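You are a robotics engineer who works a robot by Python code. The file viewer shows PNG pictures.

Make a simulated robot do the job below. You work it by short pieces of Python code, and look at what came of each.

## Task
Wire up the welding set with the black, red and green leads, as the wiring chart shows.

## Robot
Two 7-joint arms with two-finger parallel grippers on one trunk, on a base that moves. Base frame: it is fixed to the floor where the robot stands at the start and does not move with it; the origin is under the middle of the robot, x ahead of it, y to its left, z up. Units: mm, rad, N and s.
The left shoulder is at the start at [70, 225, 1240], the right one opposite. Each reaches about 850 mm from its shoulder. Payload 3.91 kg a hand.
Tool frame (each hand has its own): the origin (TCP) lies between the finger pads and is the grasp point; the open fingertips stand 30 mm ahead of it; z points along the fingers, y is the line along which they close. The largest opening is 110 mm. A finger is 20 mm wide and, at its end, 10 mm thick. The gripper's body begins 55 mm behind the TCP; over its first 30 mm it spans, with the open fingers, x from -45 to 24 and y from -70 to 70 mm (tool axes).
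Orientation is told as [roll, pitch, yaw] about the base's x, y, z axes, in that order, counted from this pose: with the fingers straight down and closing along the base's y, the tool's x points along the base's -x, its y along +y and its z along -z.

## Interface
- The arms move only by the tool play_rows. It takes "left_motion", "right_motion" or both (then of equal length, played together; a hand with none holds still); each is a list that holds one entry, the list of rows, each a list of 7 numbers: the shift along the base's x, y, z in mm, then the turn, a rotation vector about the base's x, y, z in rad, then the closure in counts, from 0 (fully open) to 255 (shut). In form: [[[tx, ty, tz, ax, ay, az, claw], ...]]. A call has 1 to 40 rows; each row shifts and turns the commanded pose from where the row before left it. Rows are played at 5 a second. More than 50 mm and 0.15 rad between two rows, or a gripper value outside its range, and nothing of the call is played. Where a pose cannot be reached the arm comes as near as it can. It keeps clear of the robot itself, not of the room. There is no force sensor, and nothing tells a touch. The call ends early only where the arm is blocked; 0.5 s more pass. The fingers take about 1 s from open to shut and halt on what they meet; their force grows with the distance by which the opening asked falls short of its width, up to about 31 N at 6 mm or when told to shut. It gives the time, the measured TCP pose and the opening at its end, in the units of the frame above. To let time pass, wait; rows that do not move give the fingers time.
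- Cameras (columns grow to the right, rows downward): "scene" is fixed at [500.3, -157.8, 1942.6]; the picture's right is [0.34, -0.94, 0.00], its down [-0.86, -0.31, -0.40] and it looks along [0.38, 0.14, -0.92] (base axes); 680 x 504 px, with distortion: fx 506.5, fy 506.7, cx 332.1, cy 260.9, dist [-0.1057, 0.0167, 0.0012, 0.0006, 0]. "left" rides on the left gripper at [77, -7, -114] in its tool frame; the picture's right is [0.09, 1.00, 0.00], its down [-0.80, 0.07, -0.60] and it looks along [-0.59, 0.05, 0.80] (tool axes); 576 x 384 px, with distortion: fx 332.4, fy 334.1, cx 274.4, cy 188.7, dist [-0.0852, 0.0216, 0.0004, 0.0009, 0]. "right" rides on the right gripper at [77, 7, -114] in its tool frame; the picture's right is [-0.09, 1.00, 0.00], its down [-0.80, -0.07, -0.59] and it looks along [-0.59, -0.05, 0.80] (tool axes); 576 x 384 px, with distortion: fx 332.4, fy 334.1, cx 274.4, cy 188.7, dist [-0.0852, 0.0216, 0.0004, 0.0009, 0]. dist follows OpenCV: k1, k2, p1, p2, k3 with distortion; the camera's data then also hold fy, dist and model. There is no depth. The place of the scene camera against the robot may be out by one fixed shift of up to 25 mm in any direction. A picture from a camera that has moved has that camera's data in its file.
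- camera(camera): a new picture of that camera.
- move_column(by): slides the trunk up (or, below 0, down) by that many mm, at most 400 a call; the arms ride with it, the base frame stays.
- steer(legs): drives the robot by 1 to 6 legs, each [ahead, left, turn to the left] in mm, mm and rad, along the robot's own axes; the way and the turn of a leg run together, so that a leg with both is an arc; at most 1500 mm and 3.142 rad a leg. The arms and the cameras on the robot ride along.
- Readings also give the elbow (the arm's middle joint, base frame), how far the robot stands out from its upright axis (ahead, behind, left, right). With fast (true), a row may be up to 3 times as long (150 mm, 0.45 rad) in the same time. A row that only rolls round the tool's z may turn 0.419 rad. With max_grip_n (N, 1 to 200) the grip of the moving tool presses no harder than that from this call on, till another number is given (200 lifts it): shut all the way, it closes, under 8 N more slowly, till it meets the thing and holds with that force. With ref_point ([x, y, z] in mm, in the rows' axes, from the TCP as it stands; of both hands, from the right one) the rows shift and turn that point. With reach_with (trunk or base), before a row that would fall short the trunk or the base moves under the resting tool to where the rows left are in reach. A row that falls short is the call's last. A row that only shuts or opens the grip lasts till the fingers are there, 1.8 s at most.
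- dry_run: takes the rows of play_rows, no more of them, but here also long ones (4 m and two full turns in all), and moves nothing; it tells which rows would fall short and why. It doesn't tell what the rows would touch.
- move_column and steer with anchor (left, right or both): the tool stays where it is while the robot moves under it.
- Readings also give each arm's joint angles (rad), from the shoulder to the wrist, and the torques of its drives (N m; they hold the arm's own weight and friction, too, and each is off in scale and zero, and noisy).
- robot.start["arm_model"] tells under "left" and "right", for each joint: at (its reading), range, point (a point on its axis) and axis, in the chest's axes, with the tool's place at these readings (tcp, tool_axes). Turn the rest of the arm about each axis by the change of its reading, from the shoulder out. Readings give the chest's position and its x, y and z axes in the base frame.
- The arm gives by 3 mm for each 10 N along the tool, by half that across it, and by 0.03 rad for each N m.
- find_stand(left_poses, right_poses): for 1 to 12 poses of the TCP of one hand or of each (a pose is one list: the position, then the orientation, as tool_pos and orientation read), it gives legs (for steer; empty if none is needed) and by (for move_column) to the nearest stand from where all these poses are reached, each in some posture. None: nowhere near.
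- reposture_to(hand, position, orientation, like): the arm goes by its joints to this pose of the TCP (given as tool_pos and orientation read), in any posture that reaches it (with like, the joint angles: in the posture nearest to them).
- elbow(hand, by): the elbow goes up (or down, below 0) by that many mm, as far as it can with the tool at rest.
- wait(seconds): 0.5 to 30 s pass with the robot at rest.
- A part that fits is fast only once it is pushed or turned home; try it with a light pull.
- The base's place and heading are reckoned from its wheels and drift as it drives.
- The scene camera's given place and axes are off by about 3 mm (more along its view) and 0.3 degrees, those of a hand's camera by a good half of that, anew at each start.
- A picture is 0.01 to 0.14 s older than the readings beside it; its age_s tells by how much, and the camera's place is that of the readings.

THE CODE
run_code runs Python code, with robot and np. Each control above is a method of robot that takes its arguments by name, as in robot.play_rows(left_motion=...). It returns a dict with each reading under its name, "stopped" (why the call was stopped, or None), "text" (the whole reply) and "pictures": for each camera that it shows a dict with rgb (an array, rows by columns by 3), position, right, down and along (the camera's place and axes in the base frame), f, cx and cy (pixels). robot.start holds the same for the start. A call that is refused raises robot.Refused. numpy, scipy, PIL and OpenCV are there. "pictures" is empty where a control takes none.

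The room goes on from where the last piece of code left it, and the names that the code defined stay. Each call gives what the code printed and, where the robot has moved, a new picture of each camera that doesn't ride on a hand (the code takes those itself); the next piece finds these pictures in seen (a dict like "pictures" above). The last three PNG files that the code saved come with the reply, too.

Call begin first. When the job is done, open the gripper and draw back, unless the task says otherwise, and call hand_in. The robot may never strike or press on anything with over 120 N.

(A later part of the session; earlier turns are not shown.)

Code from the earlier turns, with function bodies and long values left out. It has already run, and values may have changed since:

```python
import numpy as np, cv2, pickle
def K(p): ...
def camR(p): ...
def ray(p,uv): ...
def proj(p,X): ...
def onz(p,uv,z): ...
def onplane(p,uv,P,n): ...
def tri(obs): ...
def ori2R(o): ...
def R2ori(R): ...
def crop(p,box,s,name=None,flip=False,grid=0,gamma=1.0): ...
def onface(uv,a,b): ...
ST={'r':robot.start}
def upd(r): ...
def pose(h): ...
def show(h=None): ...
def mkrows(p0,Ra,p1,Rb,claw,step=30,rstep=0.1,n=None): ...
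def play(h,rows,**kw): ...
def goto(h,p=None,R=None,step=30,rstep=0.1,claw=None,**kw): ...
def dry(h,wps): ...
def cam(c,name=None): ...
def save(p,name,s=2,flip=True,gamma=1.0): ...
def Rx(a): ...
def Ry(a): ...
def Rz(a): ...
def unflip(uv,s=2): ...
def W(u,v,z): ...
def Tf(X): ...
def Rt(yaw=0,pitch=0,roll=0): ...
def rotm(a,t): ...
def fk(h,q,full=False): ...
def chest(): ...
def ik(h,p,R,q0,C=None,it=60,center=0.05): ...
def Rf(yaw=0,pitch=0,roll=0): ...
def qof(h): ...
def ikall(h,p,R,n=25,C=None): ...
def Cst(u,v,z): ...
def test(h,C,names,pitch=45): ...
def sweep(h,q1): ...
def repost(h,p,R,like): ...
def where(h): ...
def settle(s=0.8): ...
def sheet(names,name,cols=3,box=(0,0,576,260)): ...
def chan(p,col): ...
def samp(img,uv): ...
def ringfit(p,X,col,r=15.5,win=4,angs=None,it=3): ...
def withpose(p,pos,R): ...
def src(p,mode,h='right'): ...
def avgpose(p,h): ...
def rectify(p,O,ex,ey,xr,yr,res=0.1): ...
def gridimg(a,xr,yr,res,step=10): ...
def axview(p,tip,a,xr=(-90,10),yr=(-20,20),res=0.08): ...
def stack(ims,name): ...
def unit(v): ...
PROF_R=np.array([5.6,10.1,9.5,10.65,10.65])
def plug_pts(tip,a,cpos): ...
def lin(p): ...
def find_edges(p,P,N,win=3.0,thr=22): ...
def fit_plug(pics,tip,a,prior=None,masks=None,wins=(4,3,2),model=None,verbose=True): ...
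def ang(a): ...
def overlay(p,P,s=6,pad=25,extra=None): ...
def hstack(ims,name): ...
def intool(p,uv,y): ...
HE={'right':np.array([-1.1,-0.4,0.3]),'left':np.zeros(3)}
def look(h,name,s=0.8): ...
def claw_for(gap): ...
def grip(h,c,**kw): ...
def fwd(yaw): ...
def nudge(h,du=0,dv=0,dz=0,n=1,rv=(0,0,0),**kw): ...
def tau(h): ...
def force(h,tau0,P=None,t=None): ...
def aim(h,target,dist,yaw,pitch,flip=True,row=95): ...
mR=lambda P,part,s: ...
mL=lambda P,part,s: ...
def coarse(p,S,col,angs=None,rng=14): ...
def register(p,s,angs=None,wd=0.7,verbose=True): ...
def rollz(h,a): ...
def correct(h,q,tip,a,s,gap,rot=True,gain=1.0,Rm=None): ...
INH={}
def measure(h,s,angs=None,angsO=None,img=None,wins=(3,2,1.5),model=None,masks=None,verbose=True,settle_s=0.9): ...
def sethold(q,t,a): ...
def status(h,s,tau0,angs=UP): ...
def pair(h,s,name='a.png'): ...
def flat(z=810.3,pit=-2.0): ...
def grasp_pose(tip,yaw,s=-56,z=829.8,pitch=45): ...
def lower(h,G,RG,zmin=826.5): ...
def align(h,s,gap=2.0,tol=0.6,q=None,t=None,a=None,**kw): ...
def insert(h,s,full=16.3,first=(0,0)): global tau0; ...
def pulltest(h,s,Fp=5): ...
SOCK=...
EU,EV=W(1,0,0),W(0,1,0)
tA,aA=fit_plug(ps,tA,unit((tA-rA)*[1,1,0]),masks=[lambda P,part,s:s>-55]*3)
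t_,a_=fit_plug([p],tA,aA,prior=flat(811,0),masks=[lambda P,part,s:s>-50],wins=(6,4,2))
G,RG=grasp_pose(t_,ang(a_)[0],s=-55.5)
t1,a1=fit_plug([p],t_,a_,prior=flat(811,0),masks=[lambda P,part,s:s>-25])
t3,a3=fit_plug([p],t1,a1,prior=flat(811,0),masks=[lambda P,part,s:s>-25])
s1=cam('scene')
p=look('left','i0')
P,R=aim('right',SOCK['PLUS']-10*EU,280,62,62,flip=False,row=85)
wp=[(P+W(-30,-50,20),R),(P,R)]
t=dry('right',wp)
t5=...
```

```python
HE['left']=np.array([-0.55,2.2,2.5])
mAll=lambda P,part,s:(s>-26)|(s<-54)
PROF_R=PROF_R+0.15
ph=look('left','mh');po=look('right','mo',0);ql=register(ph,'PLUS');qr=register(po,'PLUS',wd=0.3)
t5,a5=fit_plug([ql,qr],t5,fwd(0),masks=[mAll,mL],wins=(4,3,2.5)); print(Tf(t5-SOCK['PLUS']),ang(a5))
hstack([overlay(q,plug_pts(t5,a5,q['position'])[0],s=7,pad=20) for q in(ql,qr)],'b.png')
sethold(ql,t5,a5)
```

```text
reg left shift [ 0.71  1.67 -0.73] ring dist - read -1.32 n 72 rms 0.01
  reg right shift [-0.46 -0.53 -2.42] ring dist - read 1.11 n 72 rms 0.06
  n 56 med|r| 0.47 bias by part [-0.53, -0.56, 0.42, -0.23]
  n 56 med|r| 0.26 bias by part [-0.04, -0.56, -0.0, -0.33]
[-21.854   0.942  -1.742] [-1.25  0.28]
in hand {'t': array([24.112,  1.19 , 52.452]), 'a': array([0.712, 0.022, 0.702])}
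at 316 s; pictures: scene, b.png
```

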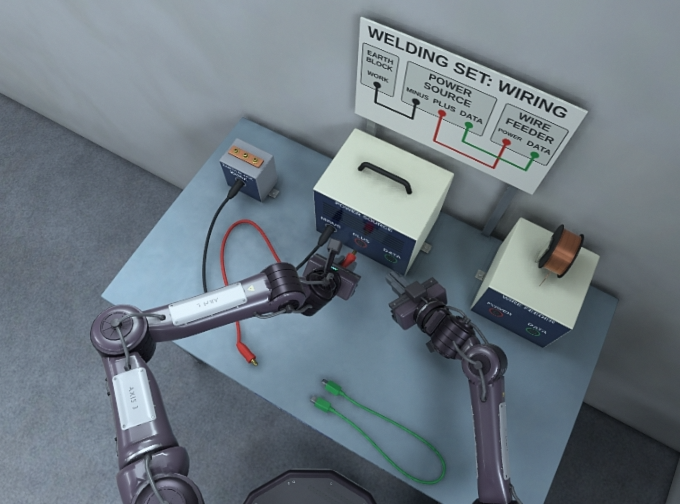

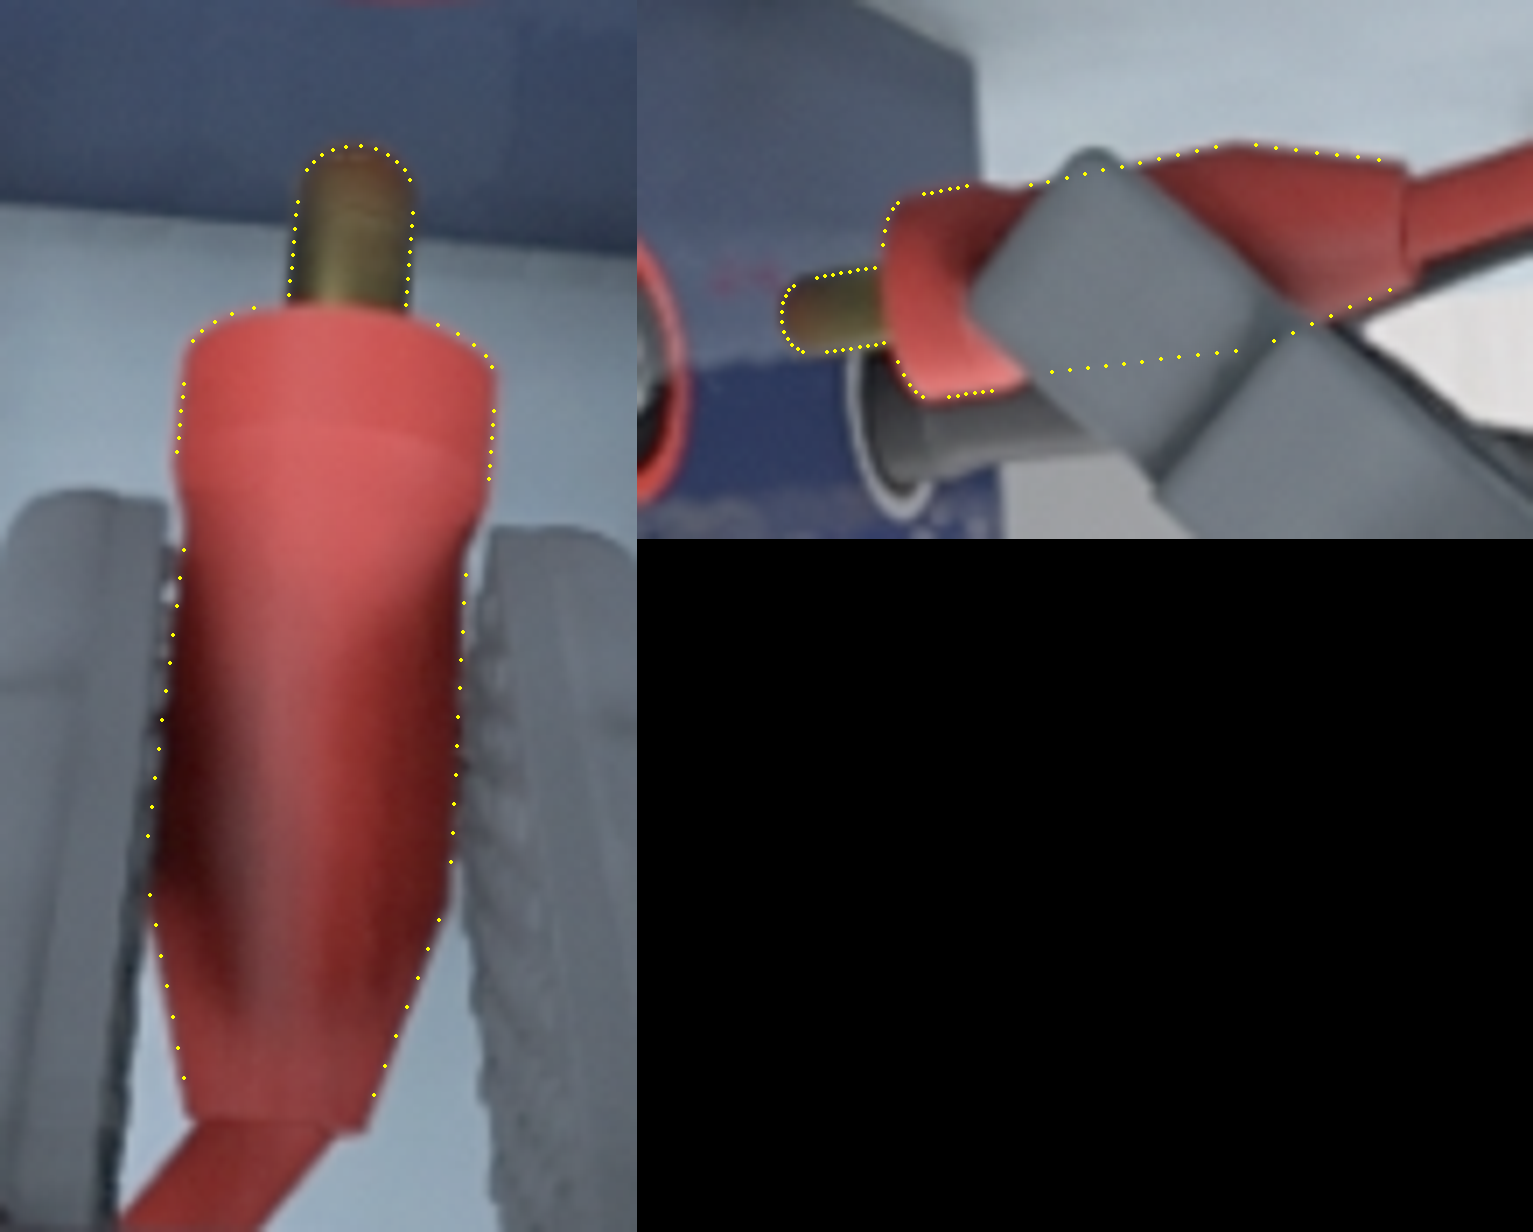

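```python
MK=dict(masks=[mAll,mL],wins=(3,2.5))
correct('left',ql,t5,a5,'PLUS',5.5,gain=0.55)
ql,qr,t5,a5=measure('left','PLUS',verbose=False,**MK)
ql,t5,a5=align('left','PLUS',q=ql,t=t5,a=a5,**MK)
```

```text
pred [-5.46  0.33 -0.14] [-0.37 -0.1 ] FIT [-5.52  0.37  0.25] [-0.31 -0.06]
pred [-2.06 -0.89  0.87] [-0.38 -0.12] FIT [-2.1  -0.87  0.93] [-0.32 -0.25]
pred [-1.69 -0.59 -0.68] [-0.42 -0.08] FIT [-1.78 -0.54 -0.6 ] [-0.34 -0.47]
pred [-1.77  0.64 -0.16] [-0.44 -0.12] FIT [-1.89  0.72  0.08] [-0.36 -0.35]
pred [-2.26 -0.63  0.07] [-0.39 -0.1 ] FIT [-2.43 -0.57  0.31] [-0.33 -0.43]
at 326 s; pictures: scene, a.png
```

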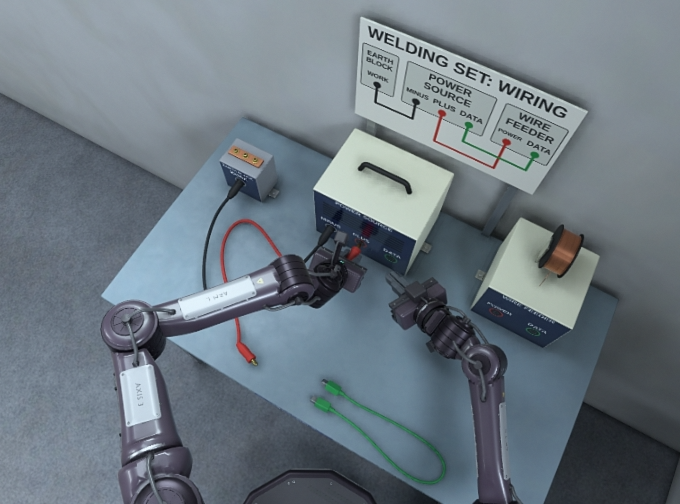

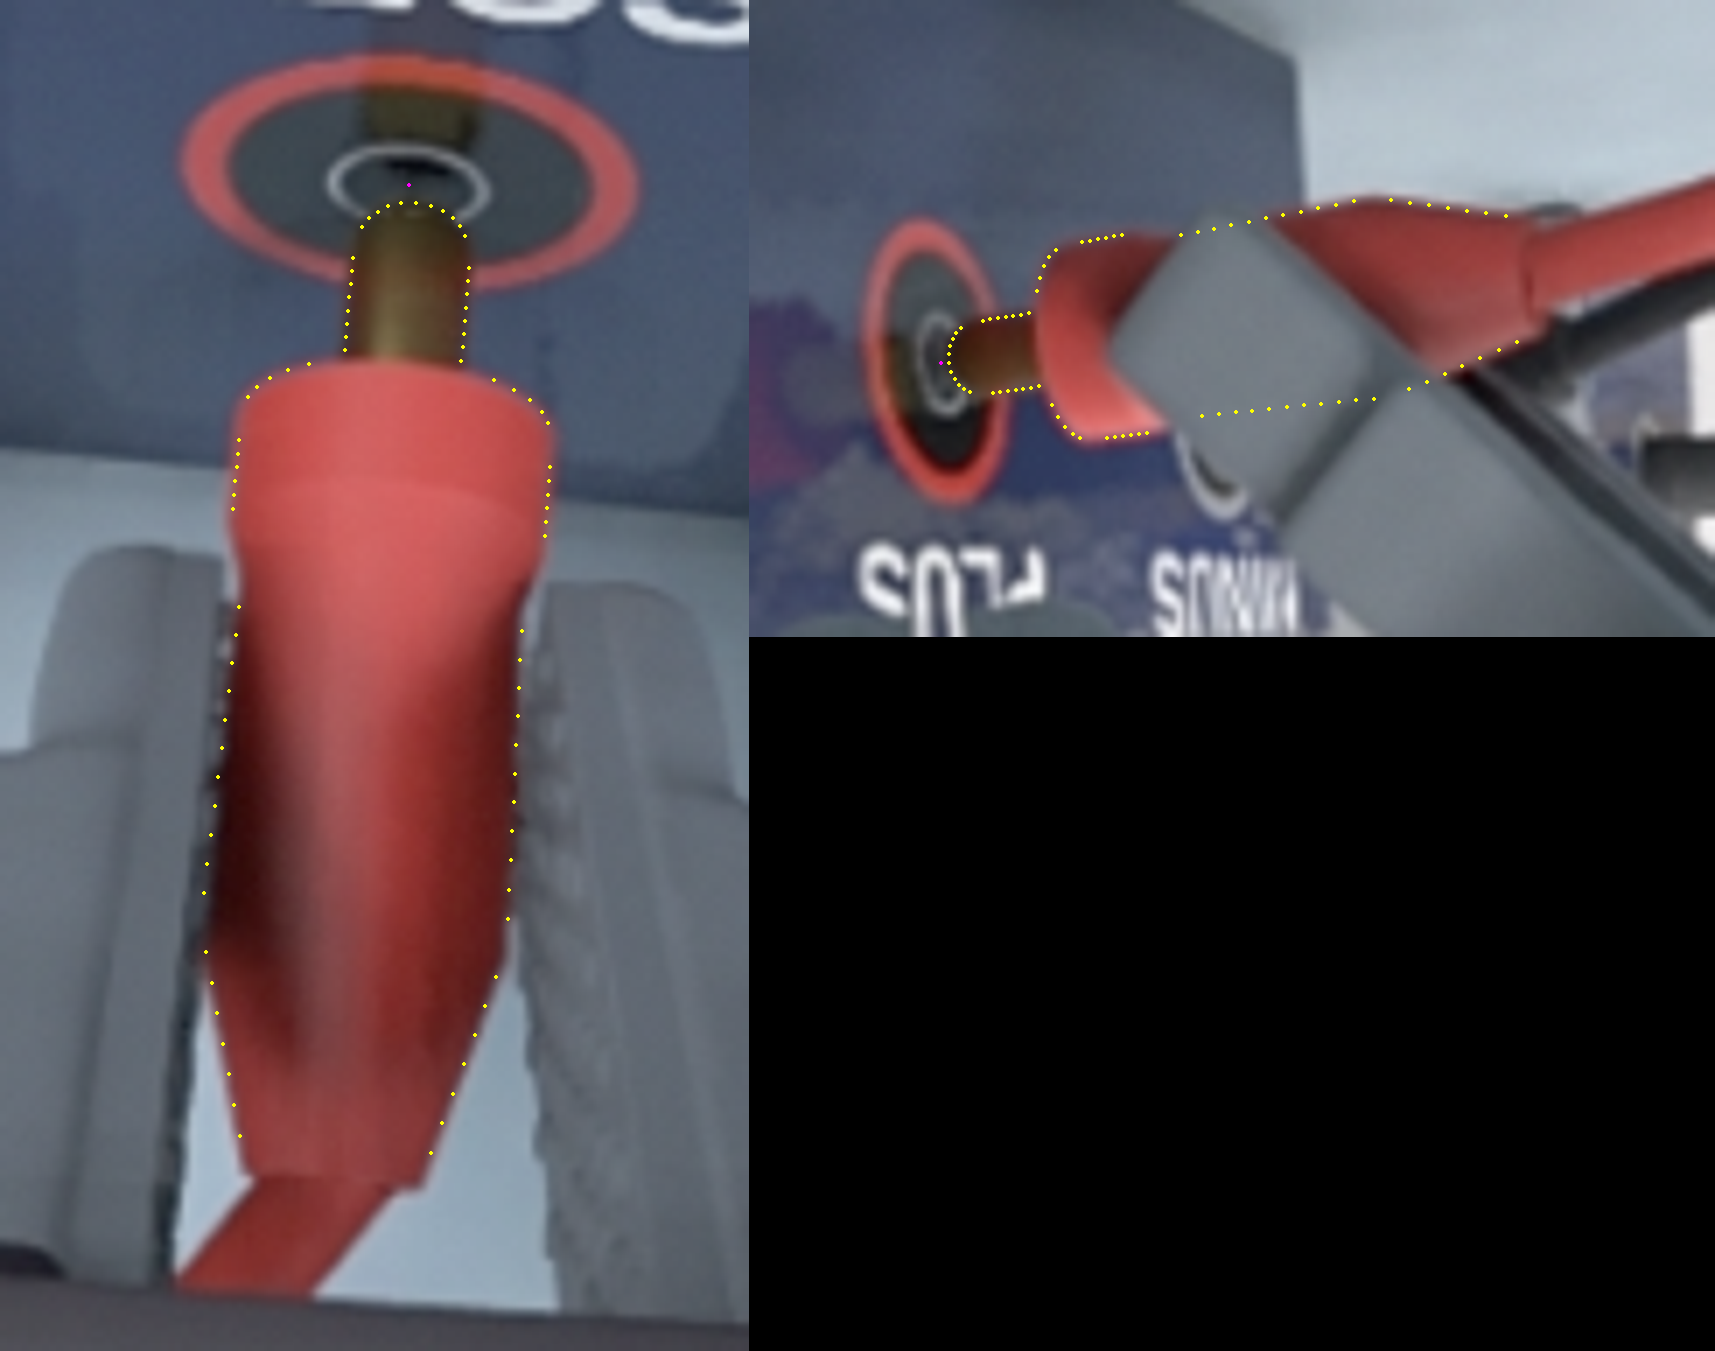

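```python
ok=insert('left','PLUS',first=(0.3,-0.15)); pair('left','PLUS')
```

```text
tip [ 0.98  0.12 -0.65] ang [-0.45 -0.06] F [0.4 0.2 0.4] tcp [937.9 129.  878.6] gap 19.9
tip [ 3.75 -0.01  0.28] ang [-0.42  0.02] F [ 0.2 -0.5  0.5] tcp [940.  127.7 879. ] gap 19.9
tip [4.99 0.01 0.26] ang [-0.47 -0.13] F [-5.8 -0.4  2.1] tcp [942.  128.  879.7] gap 19.9
tip [ 9.29 -0.03  0.21] ang [-0.57 -0.11] F [-5.  -1.2  1.5] tcp [947.2 128.9 880.5] gap 19.9
tip [ 9.64 -0.04  0.3 ] ang [-0.57 -0.13] F [-7.5 -1.1  2.1] tcp [947.6 128.9 880.5] gap 19.9
tip [10.09 -0.06  0.19] ang [-0.57 -0.01] F [-7.7 -0.9  3.3] tcp [947.5 128.1 879.9] gap 19.9
tip [10.46 -0.07  0.36] ang [-0.56 -0.2 ] F [-9.9 -0.3  2.2] tcp [946.8 128.1 880.2] gap 19.9
tip [10.96 -0.06  0.29] ang [-0.55 -0.33] F [-12.3  -0.6   2.3] tcp [947.7 127.8 880.2] gap 19.9
tip [11.72 -0.09  0.27] ang [-0.55 -0.42] F [-15.5  -0.4   2.6] tcp [947.9 128.1 880.3] gap 19.9
tip [11.93 -0.08  0.28] ang [-0.51 -0.52] F [-16.6  -0.3   2.7] tcp [948.1 128.1 880.4] gap 19.9
tip [15.75 -0.15 -0.34] ang [-0.59 -0.2 ] F [-14.2  -1.    4.1] tcp [952.7 127.5 879.5] gap 19.9
tip [16.28 -0.1  -0.29] ang [-0.58 -0.4 ] F [-14.7  -1.3   2.6] tcp [953.5 129.2 879.9] gap 19.9
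tip [16.46 -0.12 -0.32] ang [-0.46 -0.31] F [-17.7  -0.5   4.5] tcp [954.  128.1 879.9] gap 19.9
tip [16.45 -0.14 -0.4 ] ang [-0.54 -0.5 ] F [-21.9  -1.6   4.8] tcp [953.6 128.2 880. ] gap 19.9
home
at 343 s; pictures: scene, a.png
```

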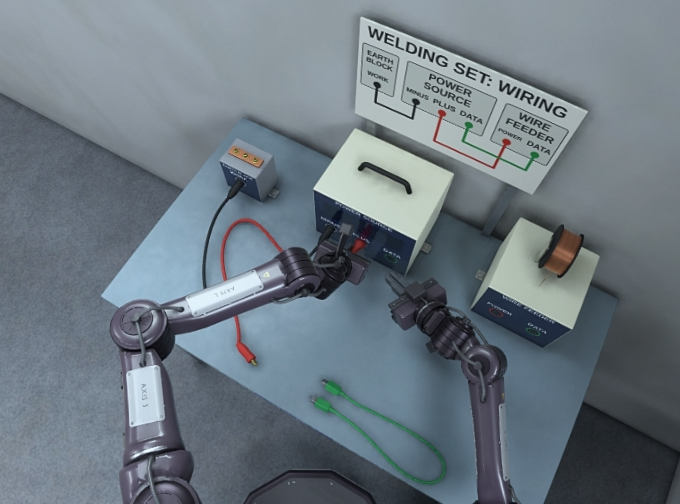

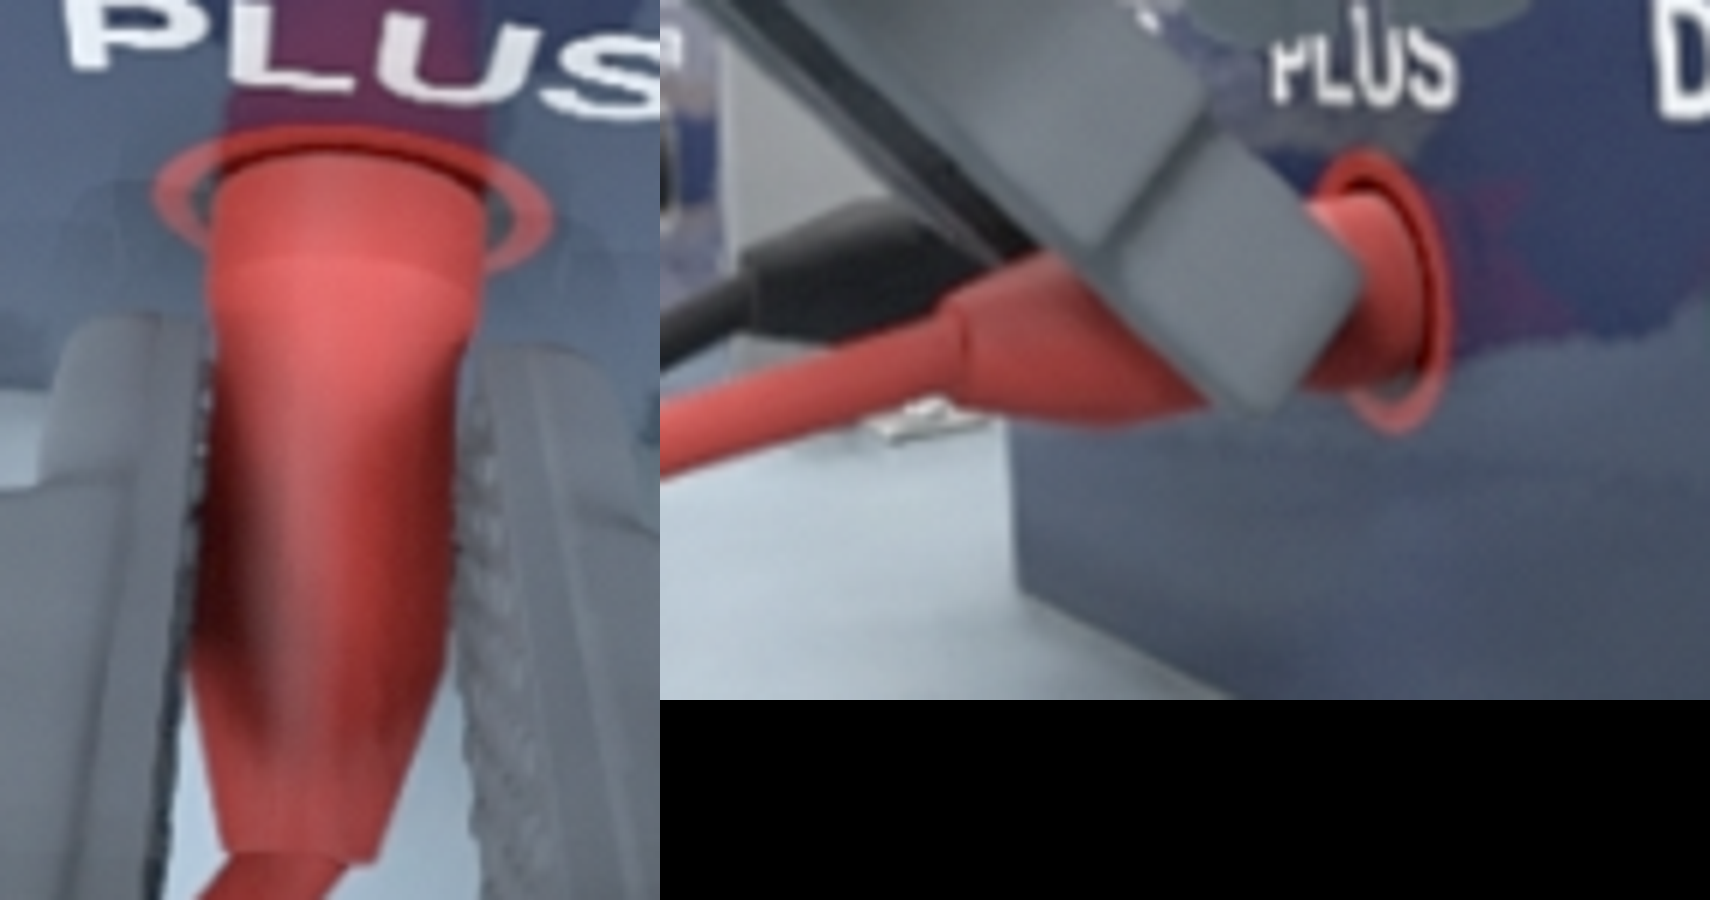

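```python
if pulltest('left','PLUS'):
    grip('left',claw_for(38))
    nudge('left',-25,0,35,n=5)
    pr=look('right','d1'); save(pr,'a.png')
    nudge('left',-40,0,45,n=4)
    goto('right',W(830,-200,990),Rt(55,55))
    s=cam('scene')
    sh=W(-17,-3,8)
    sc=dict(s); sc['position']=np.array(s['position'])+sh
    print(Tf(onz(sc,(257,365),811)),Tf(onz(sc,(238,342),811)))
    wp=[(W(740,230,930),Rf(-70,42)),(W(680,240,900),Rf(-110,42))]
    t=dry('left',wp);print(t)
    if 'short' not in t:
        for a,b in wp: goto('left',a,b)
        p=look('left','h0'); save(p,'b.png',flip=False); show('left')
```

```text
tip [16.49 -0.14 -0.49] ang [-0.55 -0.5 ] F [-22.4  -1.5   5. ] tcp [953.6 128.2 879.9] gap 19.9
tip [16.53 -0.16 -0.54] ang [-0.53 -0.42] F [-13.6  -1.    2.2] tcp [953.6 128.1 879.9] gap 19.9
tip [16.5  -0.15 -0.41] ang [-0.4  -0.23] F [-4.7 -0.5  0.9] tcp [953.8 127.9 879.7] gap 19.9
tip [16.51 -0.18 -0.46] ang [-0.51 -0.24] F [-4.2 -1.3  1.2] tcp [953.8 128.  879.7] gap 19.9
tip [16.48 -0.19 -0.32] ang [-0.59 -0.06] F [-1.4 -2.3  1.6] tcp [953.2 128.2 880. ] gap 19.9
tip [16.49 -0.16 -0.38] ang [-0.52  0.02] F [ 1.4 -1.9  0.9] tcp [953.6 128.5 879.7] gap 19.9
tip [16.49 -0.19 -0.43] ang [-0.59  0.13] F [ 4.5 -2.   0.5] tcp [952.6 128.  879. ] gap 19.9
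tip [16.43 -0.21 -0.33] ang [-0.63  0.12] F [ 7.5 -1.7 -1.4] tcp [952.5 128.  879. ] gap 19.9
held True
tip [16.46 -0.18 -0.49] ang [-0.64 -0.12] F [-1.2 -2.3  0.1] tcp [952.4 128.4 878.8] gap 19.9
gap 37.9
goto err right [ 1.923 -1.587  1.9  ] [-0.006  0.005  0.002]
[628.234 189.134 811.   ] [651.683 256.078 811.   ]
left hand would fall short: row 2 (row 2: joint 7 at its end (1 is at the shoulder); short by 25.0 mm and 0.262 rad; another posture of the arm reaches the last pose; with reach_with the robot looks for a place from which the rows are in reach)
at 360 s; pictures: scene, a.png
```

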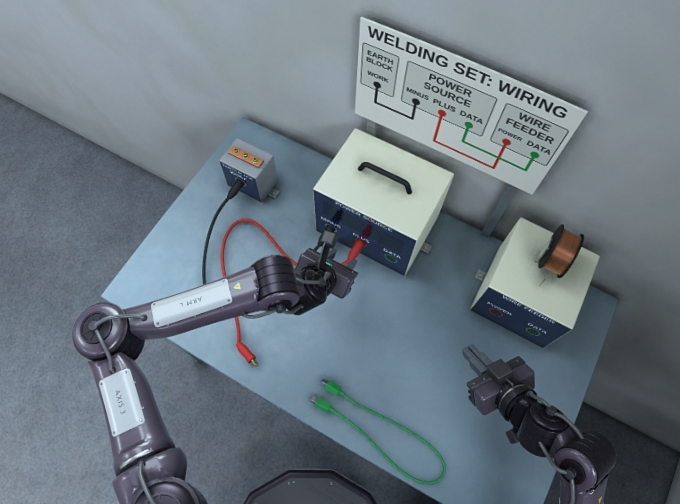

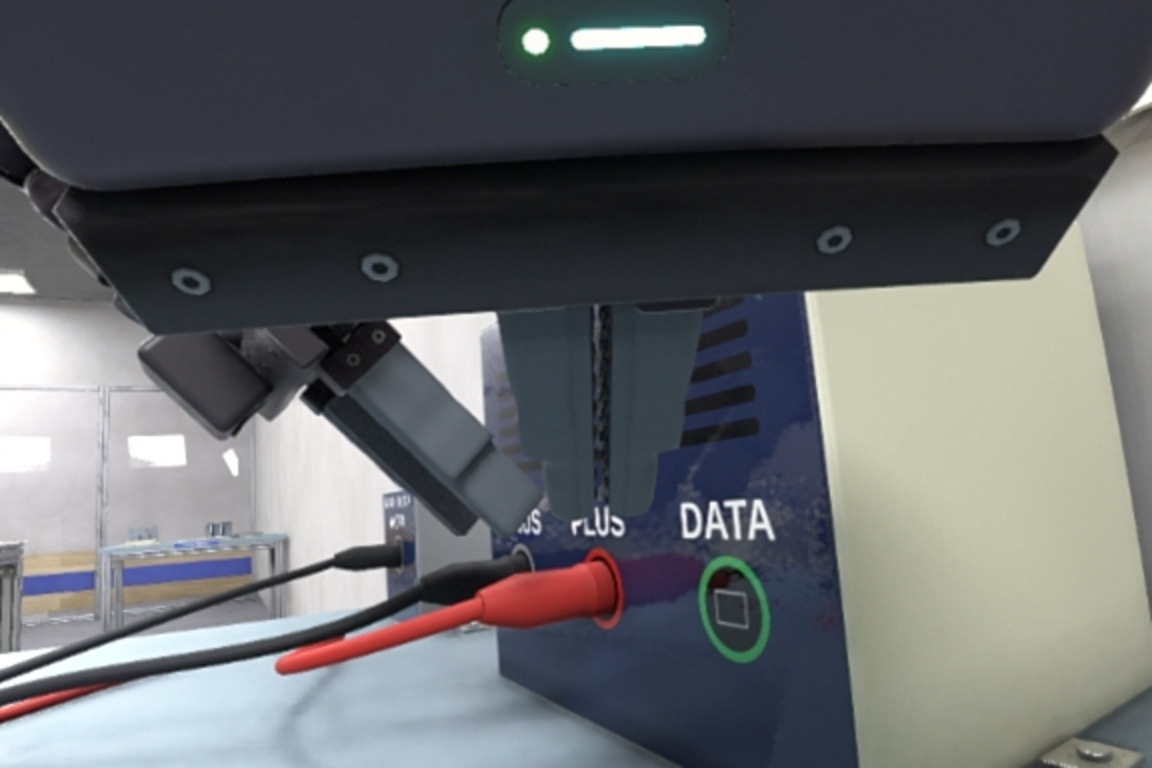

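```python
tB=W(628,189,811)
for yaw in (-110,-100,-90):
  for pt in (45,52):
    G,RG=grasp_pose(tB,yaw)
    o=ikall('left',G,Rf(yaw,pt),10)
    print(yaw,pt,[(a.round(2).tolist(),round(float(b),2),c.round().tolist()) for a,b,c in o[:2]])
G,RG=grasp_pose(tB,-110)
for vb in (-50,0,50,100):
    q,err,m,el=ik('left',G,RG,[1.6,0.9,-1.9,1.7,-0.6,0.4,-2.3],Cst(278,vb,1160)); print(vb,q.round(2),round(err),round(m,2),Tf(el).round())
```

```text
-110 45 []
-110 52 [([-0.93, 2.21, -0.13, 1.57, 0.04, 1.23, -2.59], 0.22, [504.0, 342.0, 1248.0]), ([1.63, 1.24, -2.15, 1.38, -1.32, 1.0, 2.8], 0.14, [465.0, 377.0, 1155.0])]
-100 45 [([-0.75, 2.23, -0.34, 1.73, 0.18, 1.0, -2.43], 0.33, [487.0, 340.0, 1277.0]), ([-0.67, 2.03, -0.16, 1.72, -0.37, 0.99, -2.74], 0.26, [446.0, 370.0, 1248.0])]
-100 52 [([-0.79, 2.09, -0.22, 1.65, -0.01, 1.13, -2.55], 0.37, [466.0, 362.0, 1247.0]), ([0.94, 1.4, -1.3, 1.46, -1.37, 0.84, 2.94], 0.06, [409.0, 392.0, 1123.0])]
-90 45 [([-0.49, 2.04, -0.42, 1.81, -0.12, 0.91, -2.51], 0.49, [427.0, 371.0, 1263.0]), ([-0.84, 2.38, -0.56, 1.77, 0.71, 0.83, -2.08], 0.19, [518.0, 314.0, 1286.0])]
-90 52 [([2.04, 0.7, 2.55, 1.61, 1.21, 0.79, -1.81], 0.02, [556.0, 301.0, 1244.0])]
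-50 [ 1.85  1.27 -2.34  1.73 -0.98  0.79 -3.  ] 6 0.0 [ 452.  457. 1176.]
0 [ 1.71  1.25 -2.16  1.83 -0.93  0.7  -2.88] 0 0.12 [ 460.  504. 1165.]
50 [ 1.6   1.19 -2.05  1.9  -0.86  0.61 -2.74] 0 0.26 [ 477.  546. 1156.]
100 [ 1.53  1.1  -1.98  1.94 -0.79  0.53 -2.61] 0 0.39 [ 501.  584. 1148.]
at 360 s; pictures: none, as the robot has not moved
```

```python
goto('left',W(800,100,960),Rf(-40,45))
goto('right',W(800,-300,1020),Rt(45,50)); show()
r=upd(robot.steer(legs=[[0,215,0]])); print(Tf(np.r_[ST['r']['robot x, y, heading'][:2],0]),ST['r']['robot x, y, heading'])
G,RG=grasp_pose(tB,-110)
wp=[(W(720,270,920),Rf(-80,45)),(G+[0,0,50],RG)]
t=dry('left',wp+[(G,RG)]);print(t)
if 'short' not in t:
    for a,b in wp: goto('left',a,b)
    p=look('left','h0'); save(p,'b.png',flip=False); show('left')
```

```text
left [807.0, -33.7, 961.4] [-0.004, 0.789, 2.281] gap 37.9 q [1.356, 1.388, -1.377, 2.089, -0.782, -0.038, -1.6] elbow [478.4, 319.3, 1147.9]
right [740.5, -426.0, 1018.6] [0.002, -0.879, 0.62] gap 1.7 q [0.651, 0.983, -0.309, 2.079, -1.26, -0.18, 1.45] elbow [361.0, -664.2, 1034.6]
t 363.3 base [253.1, -168.4, -0.171] chest [257.2, -169.5, 1160.7] out [562.0, 265.0, 586.0, 552.0]
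[279.326  83.818   0.   ] [289.3, 36.8, -0.165]
every row is in reach
goto err left [ 2.849  1.555 -1.8  ] [-0.001 -0.001  0.003]
left [680.8, 133.5, 878.0] [-0.002, 0.786, 1.058] gap 37.9 q [1.328, 1.211, -1.548, 1.99, -1.068, 0.548, -2.653] elbow [558.8, 497.2, 1129.2]
t 370.6 base [289.3, 36.8, -0.165] chest [291.2, 36.4, 1160.7] out [552.0, 265.0, 567.0, 552.0]
at 371 s; pictures: scene, b.png
```

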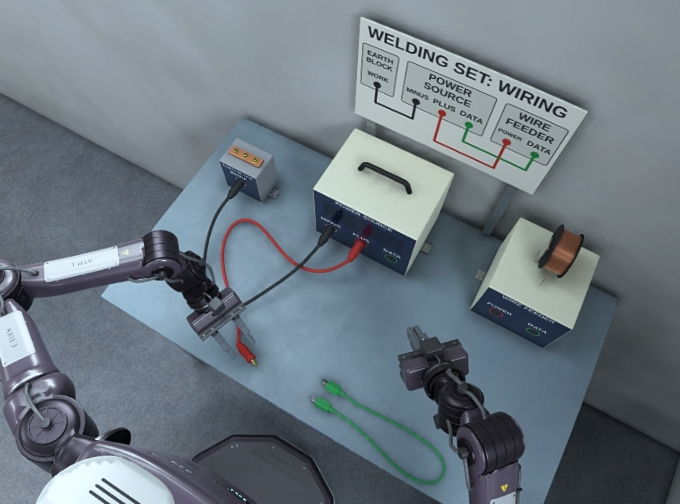

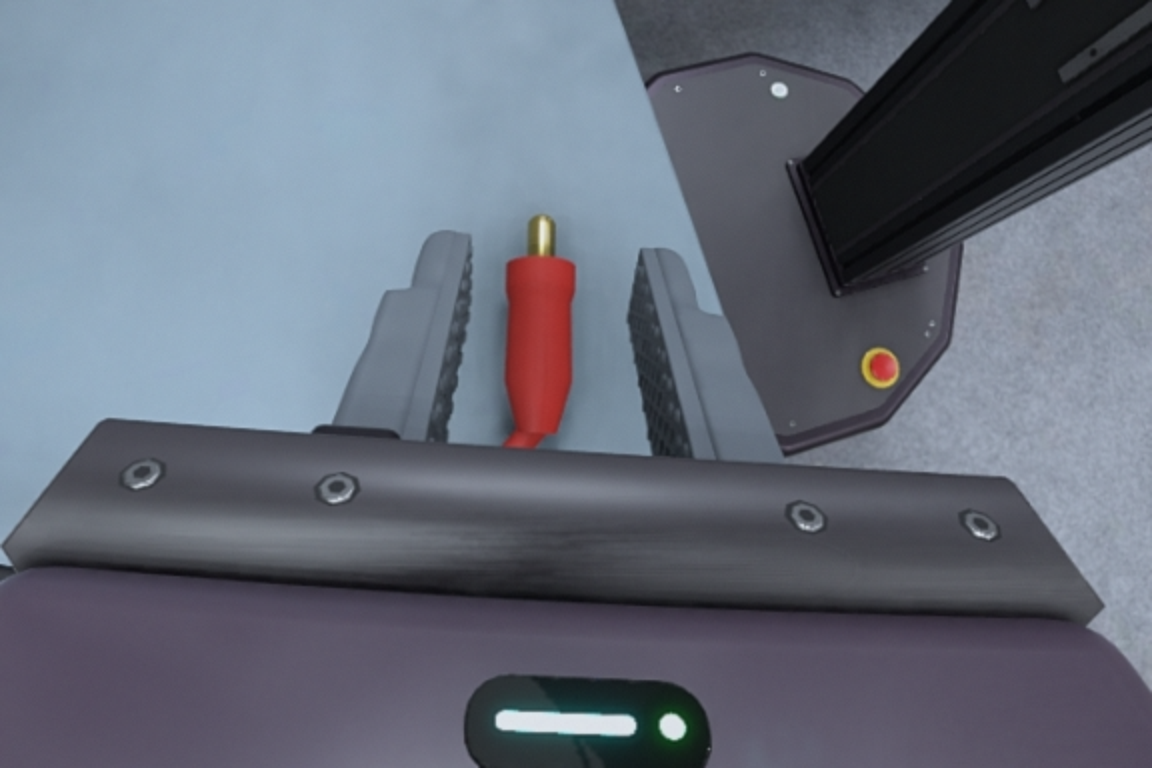

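```python
t0=onz(p,(270.5,107.5),811); r0=onz(p,(267.5,215),811)
t_,a_=fit_plug([p],t0,unit(t0-r0),prior=flat(811,0),masks=[lambda P,part,s:s>-60],wins=(4,3,2)); print(Tf(t_),ang(a_))
G,RG=grasp_pose(t_,ang(a_)[0],s=-55.5)
lower('left',G,RG,zmin=825); p=look('left','h1'); save(p,'a.png',flip=False)
t1,a1=fit_plug([p],t_,a_,prior=flat(811,0),masks=[lambda P,part,s:s>-25]); print(Tf(t1),ang(a1),'in tool',p['R'].T@(t1-p['tcp']))
```

```text
n 76 med|r| 0.15 bias by part [-0.11, -0.04, -0.05, 1.54]
[633.621 193.043 811.011] [-107.12   -0.02]
  z 832.5 F [ 0.4 -0.8 -0.8]
  z 831.3 F [ 0.6 -0.6 -0.5]
  z 830.6 F [ 0.5 -0.6 -0.5]
  z 828.4 F [ 0.4 -0.2 -0.6]
  z 828.5 F [ 0.5 -0.7 -0.5]
  z 828.2 F [ 0.6 -0.7  0.9]
  z 828.1 F [-1.   0.5  7.6]
(array([647.3, 245.8, 828.2]), array([-106.9 ,   45.15,   -0.12])) [-0.6  0.7  2.2]
  n 43 med|r| 0.28 bias by part [-0.32, -0.1, 0.11, -0.43]
[632.565 193.52  811.025] [-106.64    0.02] in tool [25.7   -0.506 51.585]
at 383 s; pictures: scene, a.png
```

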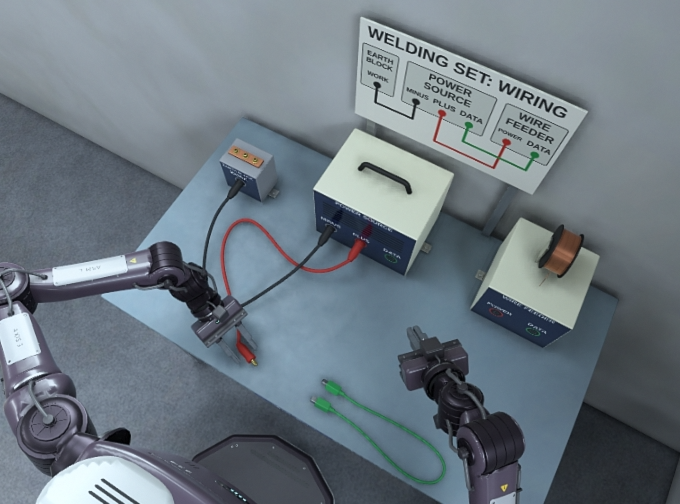

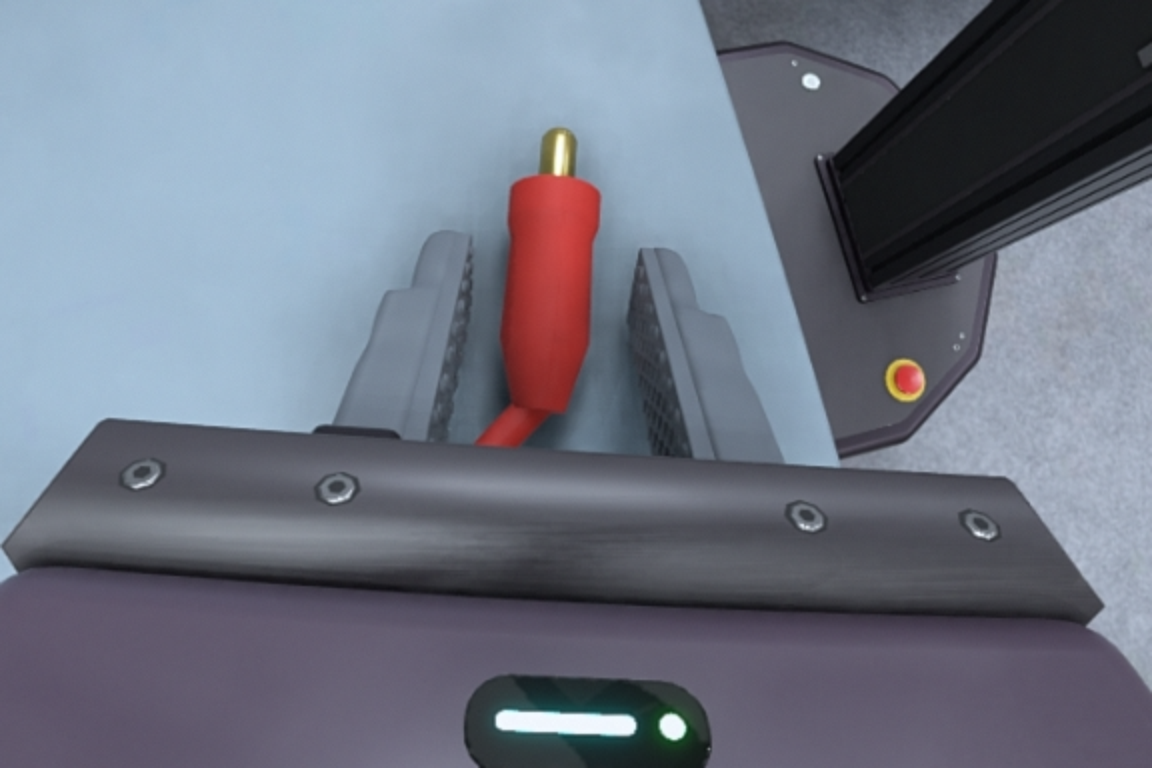

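```python
nudge('left',dz=1.2); grip('left',255); p=look('left','h3')
t3,a3=fit_plug([p],t1,a1,prior=flat(811,0),masks=[lambda P,part,s:s>-25]); print(Tf(t3),ang(a3)); sethold(p,t3,a3)
nudge('left',0,-6,18,n=3)
goto('right',W(850,-210,1010),Rt(45,52)); upd(robot.elbow(hand='right',by=80)); show('right'); print(Tf(ST['r']['right_elbow']))
wp=[(W(700,170,865),Rf(-95,45)),(W(770,90,885),Rf(-80,45))]
print(dry('left',wp))
for a,b in wp: goto('left',a,b,step=12,rstep=0.06)
```

```text
gap 20.0
  n 44 med|r| 0.25 bias by part [-0.15, -0.3, 0.15, -0.57]
[632.56  193.346 811.023] [-107.56    0.03]
in hand {'t': array([24.941,  0.892, 50.724]), 'a': array([0.707, 0.01 , 0.707])}
goto err right [ 3.137 -0.038  0.   ] [ 0.001 -0.005 -0.002]
right [807.2, -346.3, 1009.9] [-0.001, -0.909, 0.621] gap 1.7 q [1.014, 1.346, -0.874, 1.791, -0.883, 0.237, 1.265] elbow [345.9, -495.9, 1128.7]
t 390.2 base [289.3, 36.8, -0.165] chest [292.1, 35.7, 1162.2] out [603.0, 265.0, 564.0, 583.0]
[ 422.655 -432.35  1128.7  ]
every row is in reach
at 395 s; pictures: scene
```

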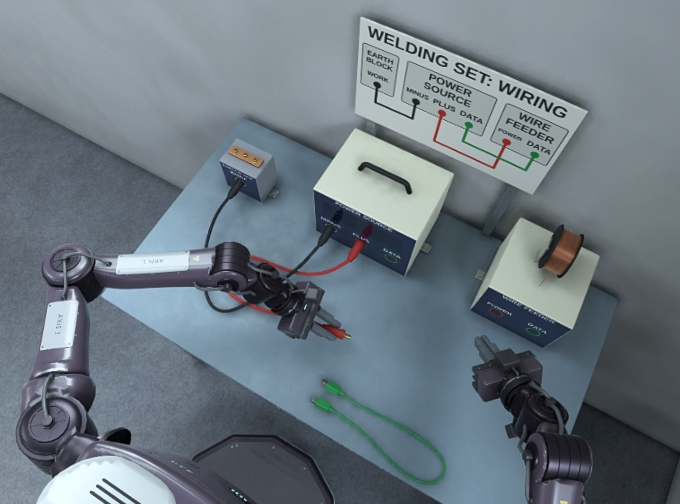

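```python
t0=tau('left')
r=upd(robot.steer(legs=[[5,-110,0]])); print(force('left',t0)); s1=cam('scene')
r=upd(robot.steer(legs=[[5,-110,0]])); print(force('left',t0)); print(Tf(np.r_[ST['r']['robot x, y, heading'][:2],0]),ST['r']['robot x, y, heading'])
R=Rf(0,45); P=SOCK['POWER']-32*EU-R@INH['t']
wp=[(W(830,-190,890),Rf(-45,45)),(P,R)]
print(dry('left',wp+[(P+50*EU,R)])); show()
```

```text
[ 0.6 -1.  -1.5]
[-1.2  0.7 -0.1]
[ 289.519 -138.122    0.   ] [262.9, -183.8, -0.164]
every row is in reach
left [749.4, -254.7, 886.3] [-0.006, 0.785, 1.579] gap 20.0 q [1.267, 0.789, -1.466, 1.82, -0.789, 0.089, -2.011] elbow [612.9, 189.3, 1097.4]
right [781.2, -565.8, 1009.2] [0.0, -0.91, 0.622] gap 1.7 q [1.03, 1.351, -0.899, 1.792, -0.873, 0.241, 1.269] elbow [324.9, -714.1, 1132.8]
t 398.6 base [262.9, -183.8, -0.164] chest [266.6, -185.8, 1164.1] out [603.0, 265.0, 490.0, 585.0]
at 399 s; pictures: scene
```

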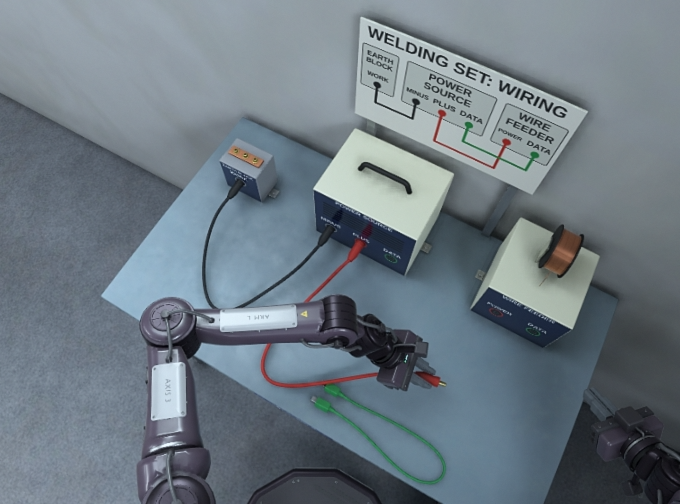

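```python
for a,b in wp: goto('left',a,b,step=12,rstep=0.06)
p=look('left','i0'); save(p,'a.png',flip=False)
q=register(p,'POWER'); print(Tf(q['tcp']+q['R']@INH['t']-SOCK['POWER']))
q2=register(p,'DATA2')
P,R=aim('right',SOCK['POWER']-10*EU,285,60,62,flip=False,row=85); print(Tf(P))
wp=[(P+W(-30,-50,25),R),(P,R)]
print(dry('right',wp)); show()
qq,err,m,el=ik('right',P,R,qof('right'),center=0); print(Tf(el))
```

```text
reg left shift [-1.21 -3.87 -1.07] ring dist - read -0.35 n 44 rms 0.05
[-32.189  -2.325  -1.423]
  reg left shift [-2.57 -3.24 -0.36] ring dist - read -0.49 n 72 rms 0.06
[ 915.092 -345.063  916.306]
every row is in reach
left [859.2, -360.5, 875.4] [-0.009, 0.782, 2.974] gap 20.0 q [1.147, 0.061, -1.285, 1.271, -0.995, -1.136, -0.932] elbow [638.5, -15.8, 1046.3]
right [782.7, -564.0, 1009.5] [-0.001, -0.91, 0.625] gap 1.7 q [1.031, 1.351, -0.899, 1.796, -0.874, 0.239, 1.271] elbow [324.9, -714.1, 1132.8]
t 405.3 base [262.8, -183.9, -0.164] chest [267.0, -186.1, 1164.1] out [646.0, 265.0, 294.0, 585.0]
[ 512.107 -608.16  1071.68 ]
at 405 s; pictures: scene, a.png
```

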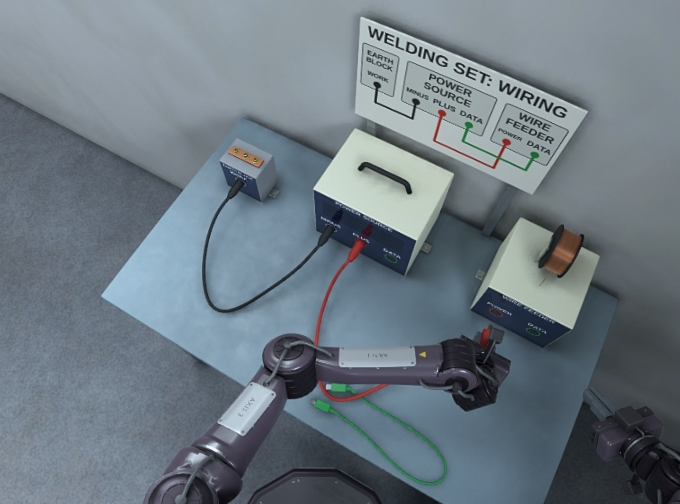

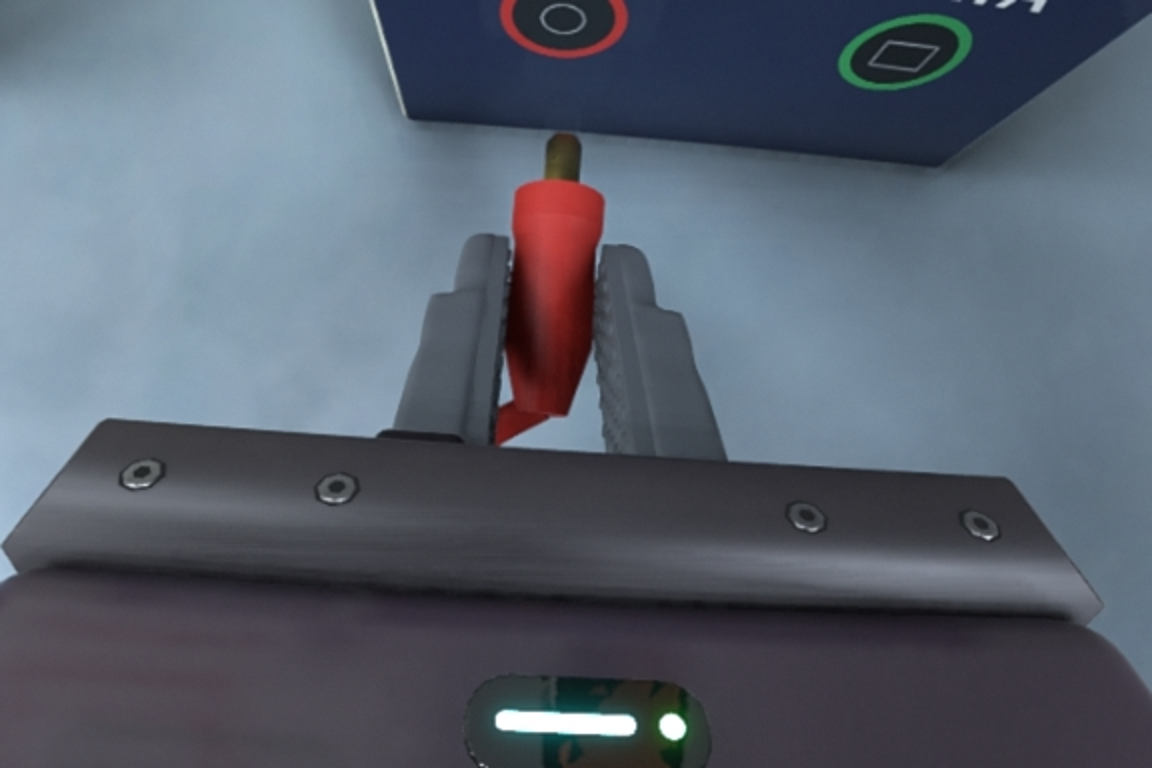

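```python
s=cam('scene'); crop(s,(260,300,480,500),6,'a.png')
```

```text
at 405 s; pictures: a.png
```

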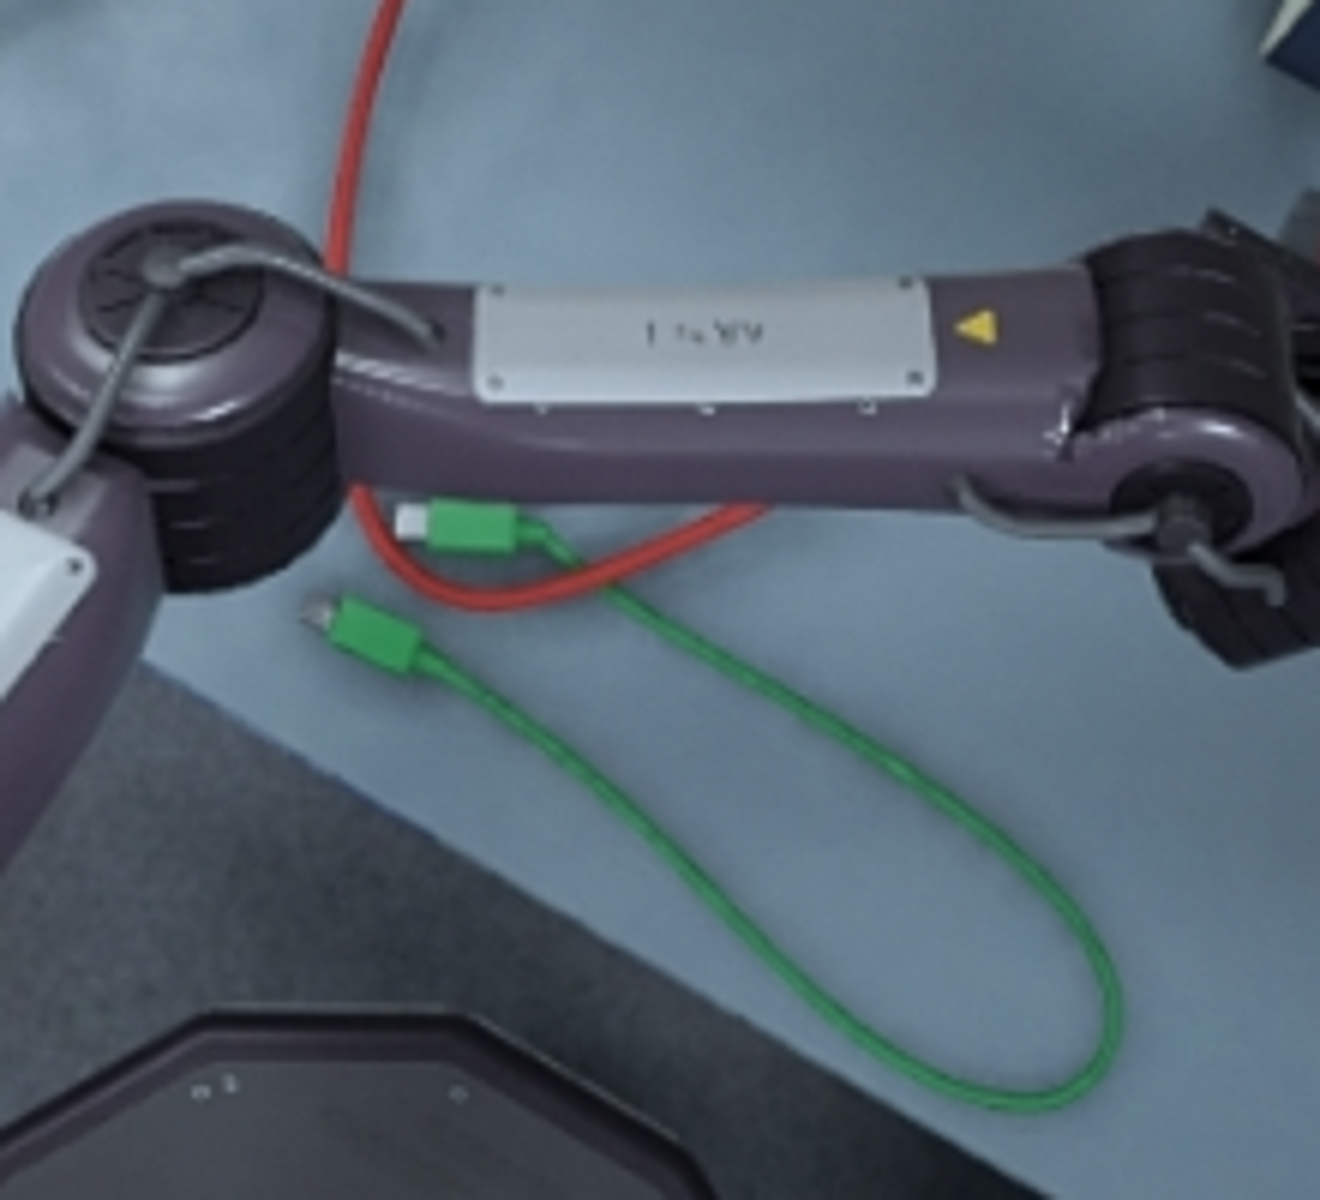

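```python
for s_ in SOCK: SOCK[s_]=SOCK[s_]+W(1.5,3.5,0)
nudge('left',10,2,1.5,n=3)
P,R=aim('right',SOCK['POWER']-10*EU,285,60,62,flip=False,row=85)
for a,b in [(P+W(-30,-50,25),R),(P,R)]: goto('right',a,b)
ql,qr,t5,a5=measure('left','POWER',img='a.png',masks=[mAll,mL],wins=(4,3,2.5)); show(); print(Tf(ST['r']['right_elbow']))
```

```text
reg left shift [-0.09  0.69 -0.99] ring dist - read -1.06 n 72 rms 0.06
  reg right shift [-1.04  0.21 -3.02] ring dist - read -0.24 n 72 rms 0.06
  n 55 med|r| 0.40 bias by part [-0.46, -0.51, 0.26, -0.32]
  n 55 med|r| 0.19 bias by part [-0.0, -0.2, 0.22, -0.31]
pred [-22.73  -0.68   0.68] [-0.36 -0.18] FIT [-21.71  -1.    -0.78] [-0.93  0.8 ]
left [869.0, -361.5, 877.7] [-0.009, 0.782, 2.974] gap 20.0 q [1.164, 0.058, -1.292, 1.241, -0.974, -1.112, -0.953] elbow [642.2, -18.7, 1047.0]
right [848.4, -486.1, 915.1] [0.003, -1.085, 0.881] gap 1.7 q [0.948, 1.002, -1.016, 1.461, -0.707, 0.391, 0.922] elbow [402.1, -680.4, 1068.6]
t 409.4 base [262.8, -183.9, -0.164] chest [267.7, -185.2, 1164.0] out [657.0, 265.0, 294.0, 543.0]
[ 508.396 -605.113 1068.6  ]
at 409 s; pictures: scene, a.png
```

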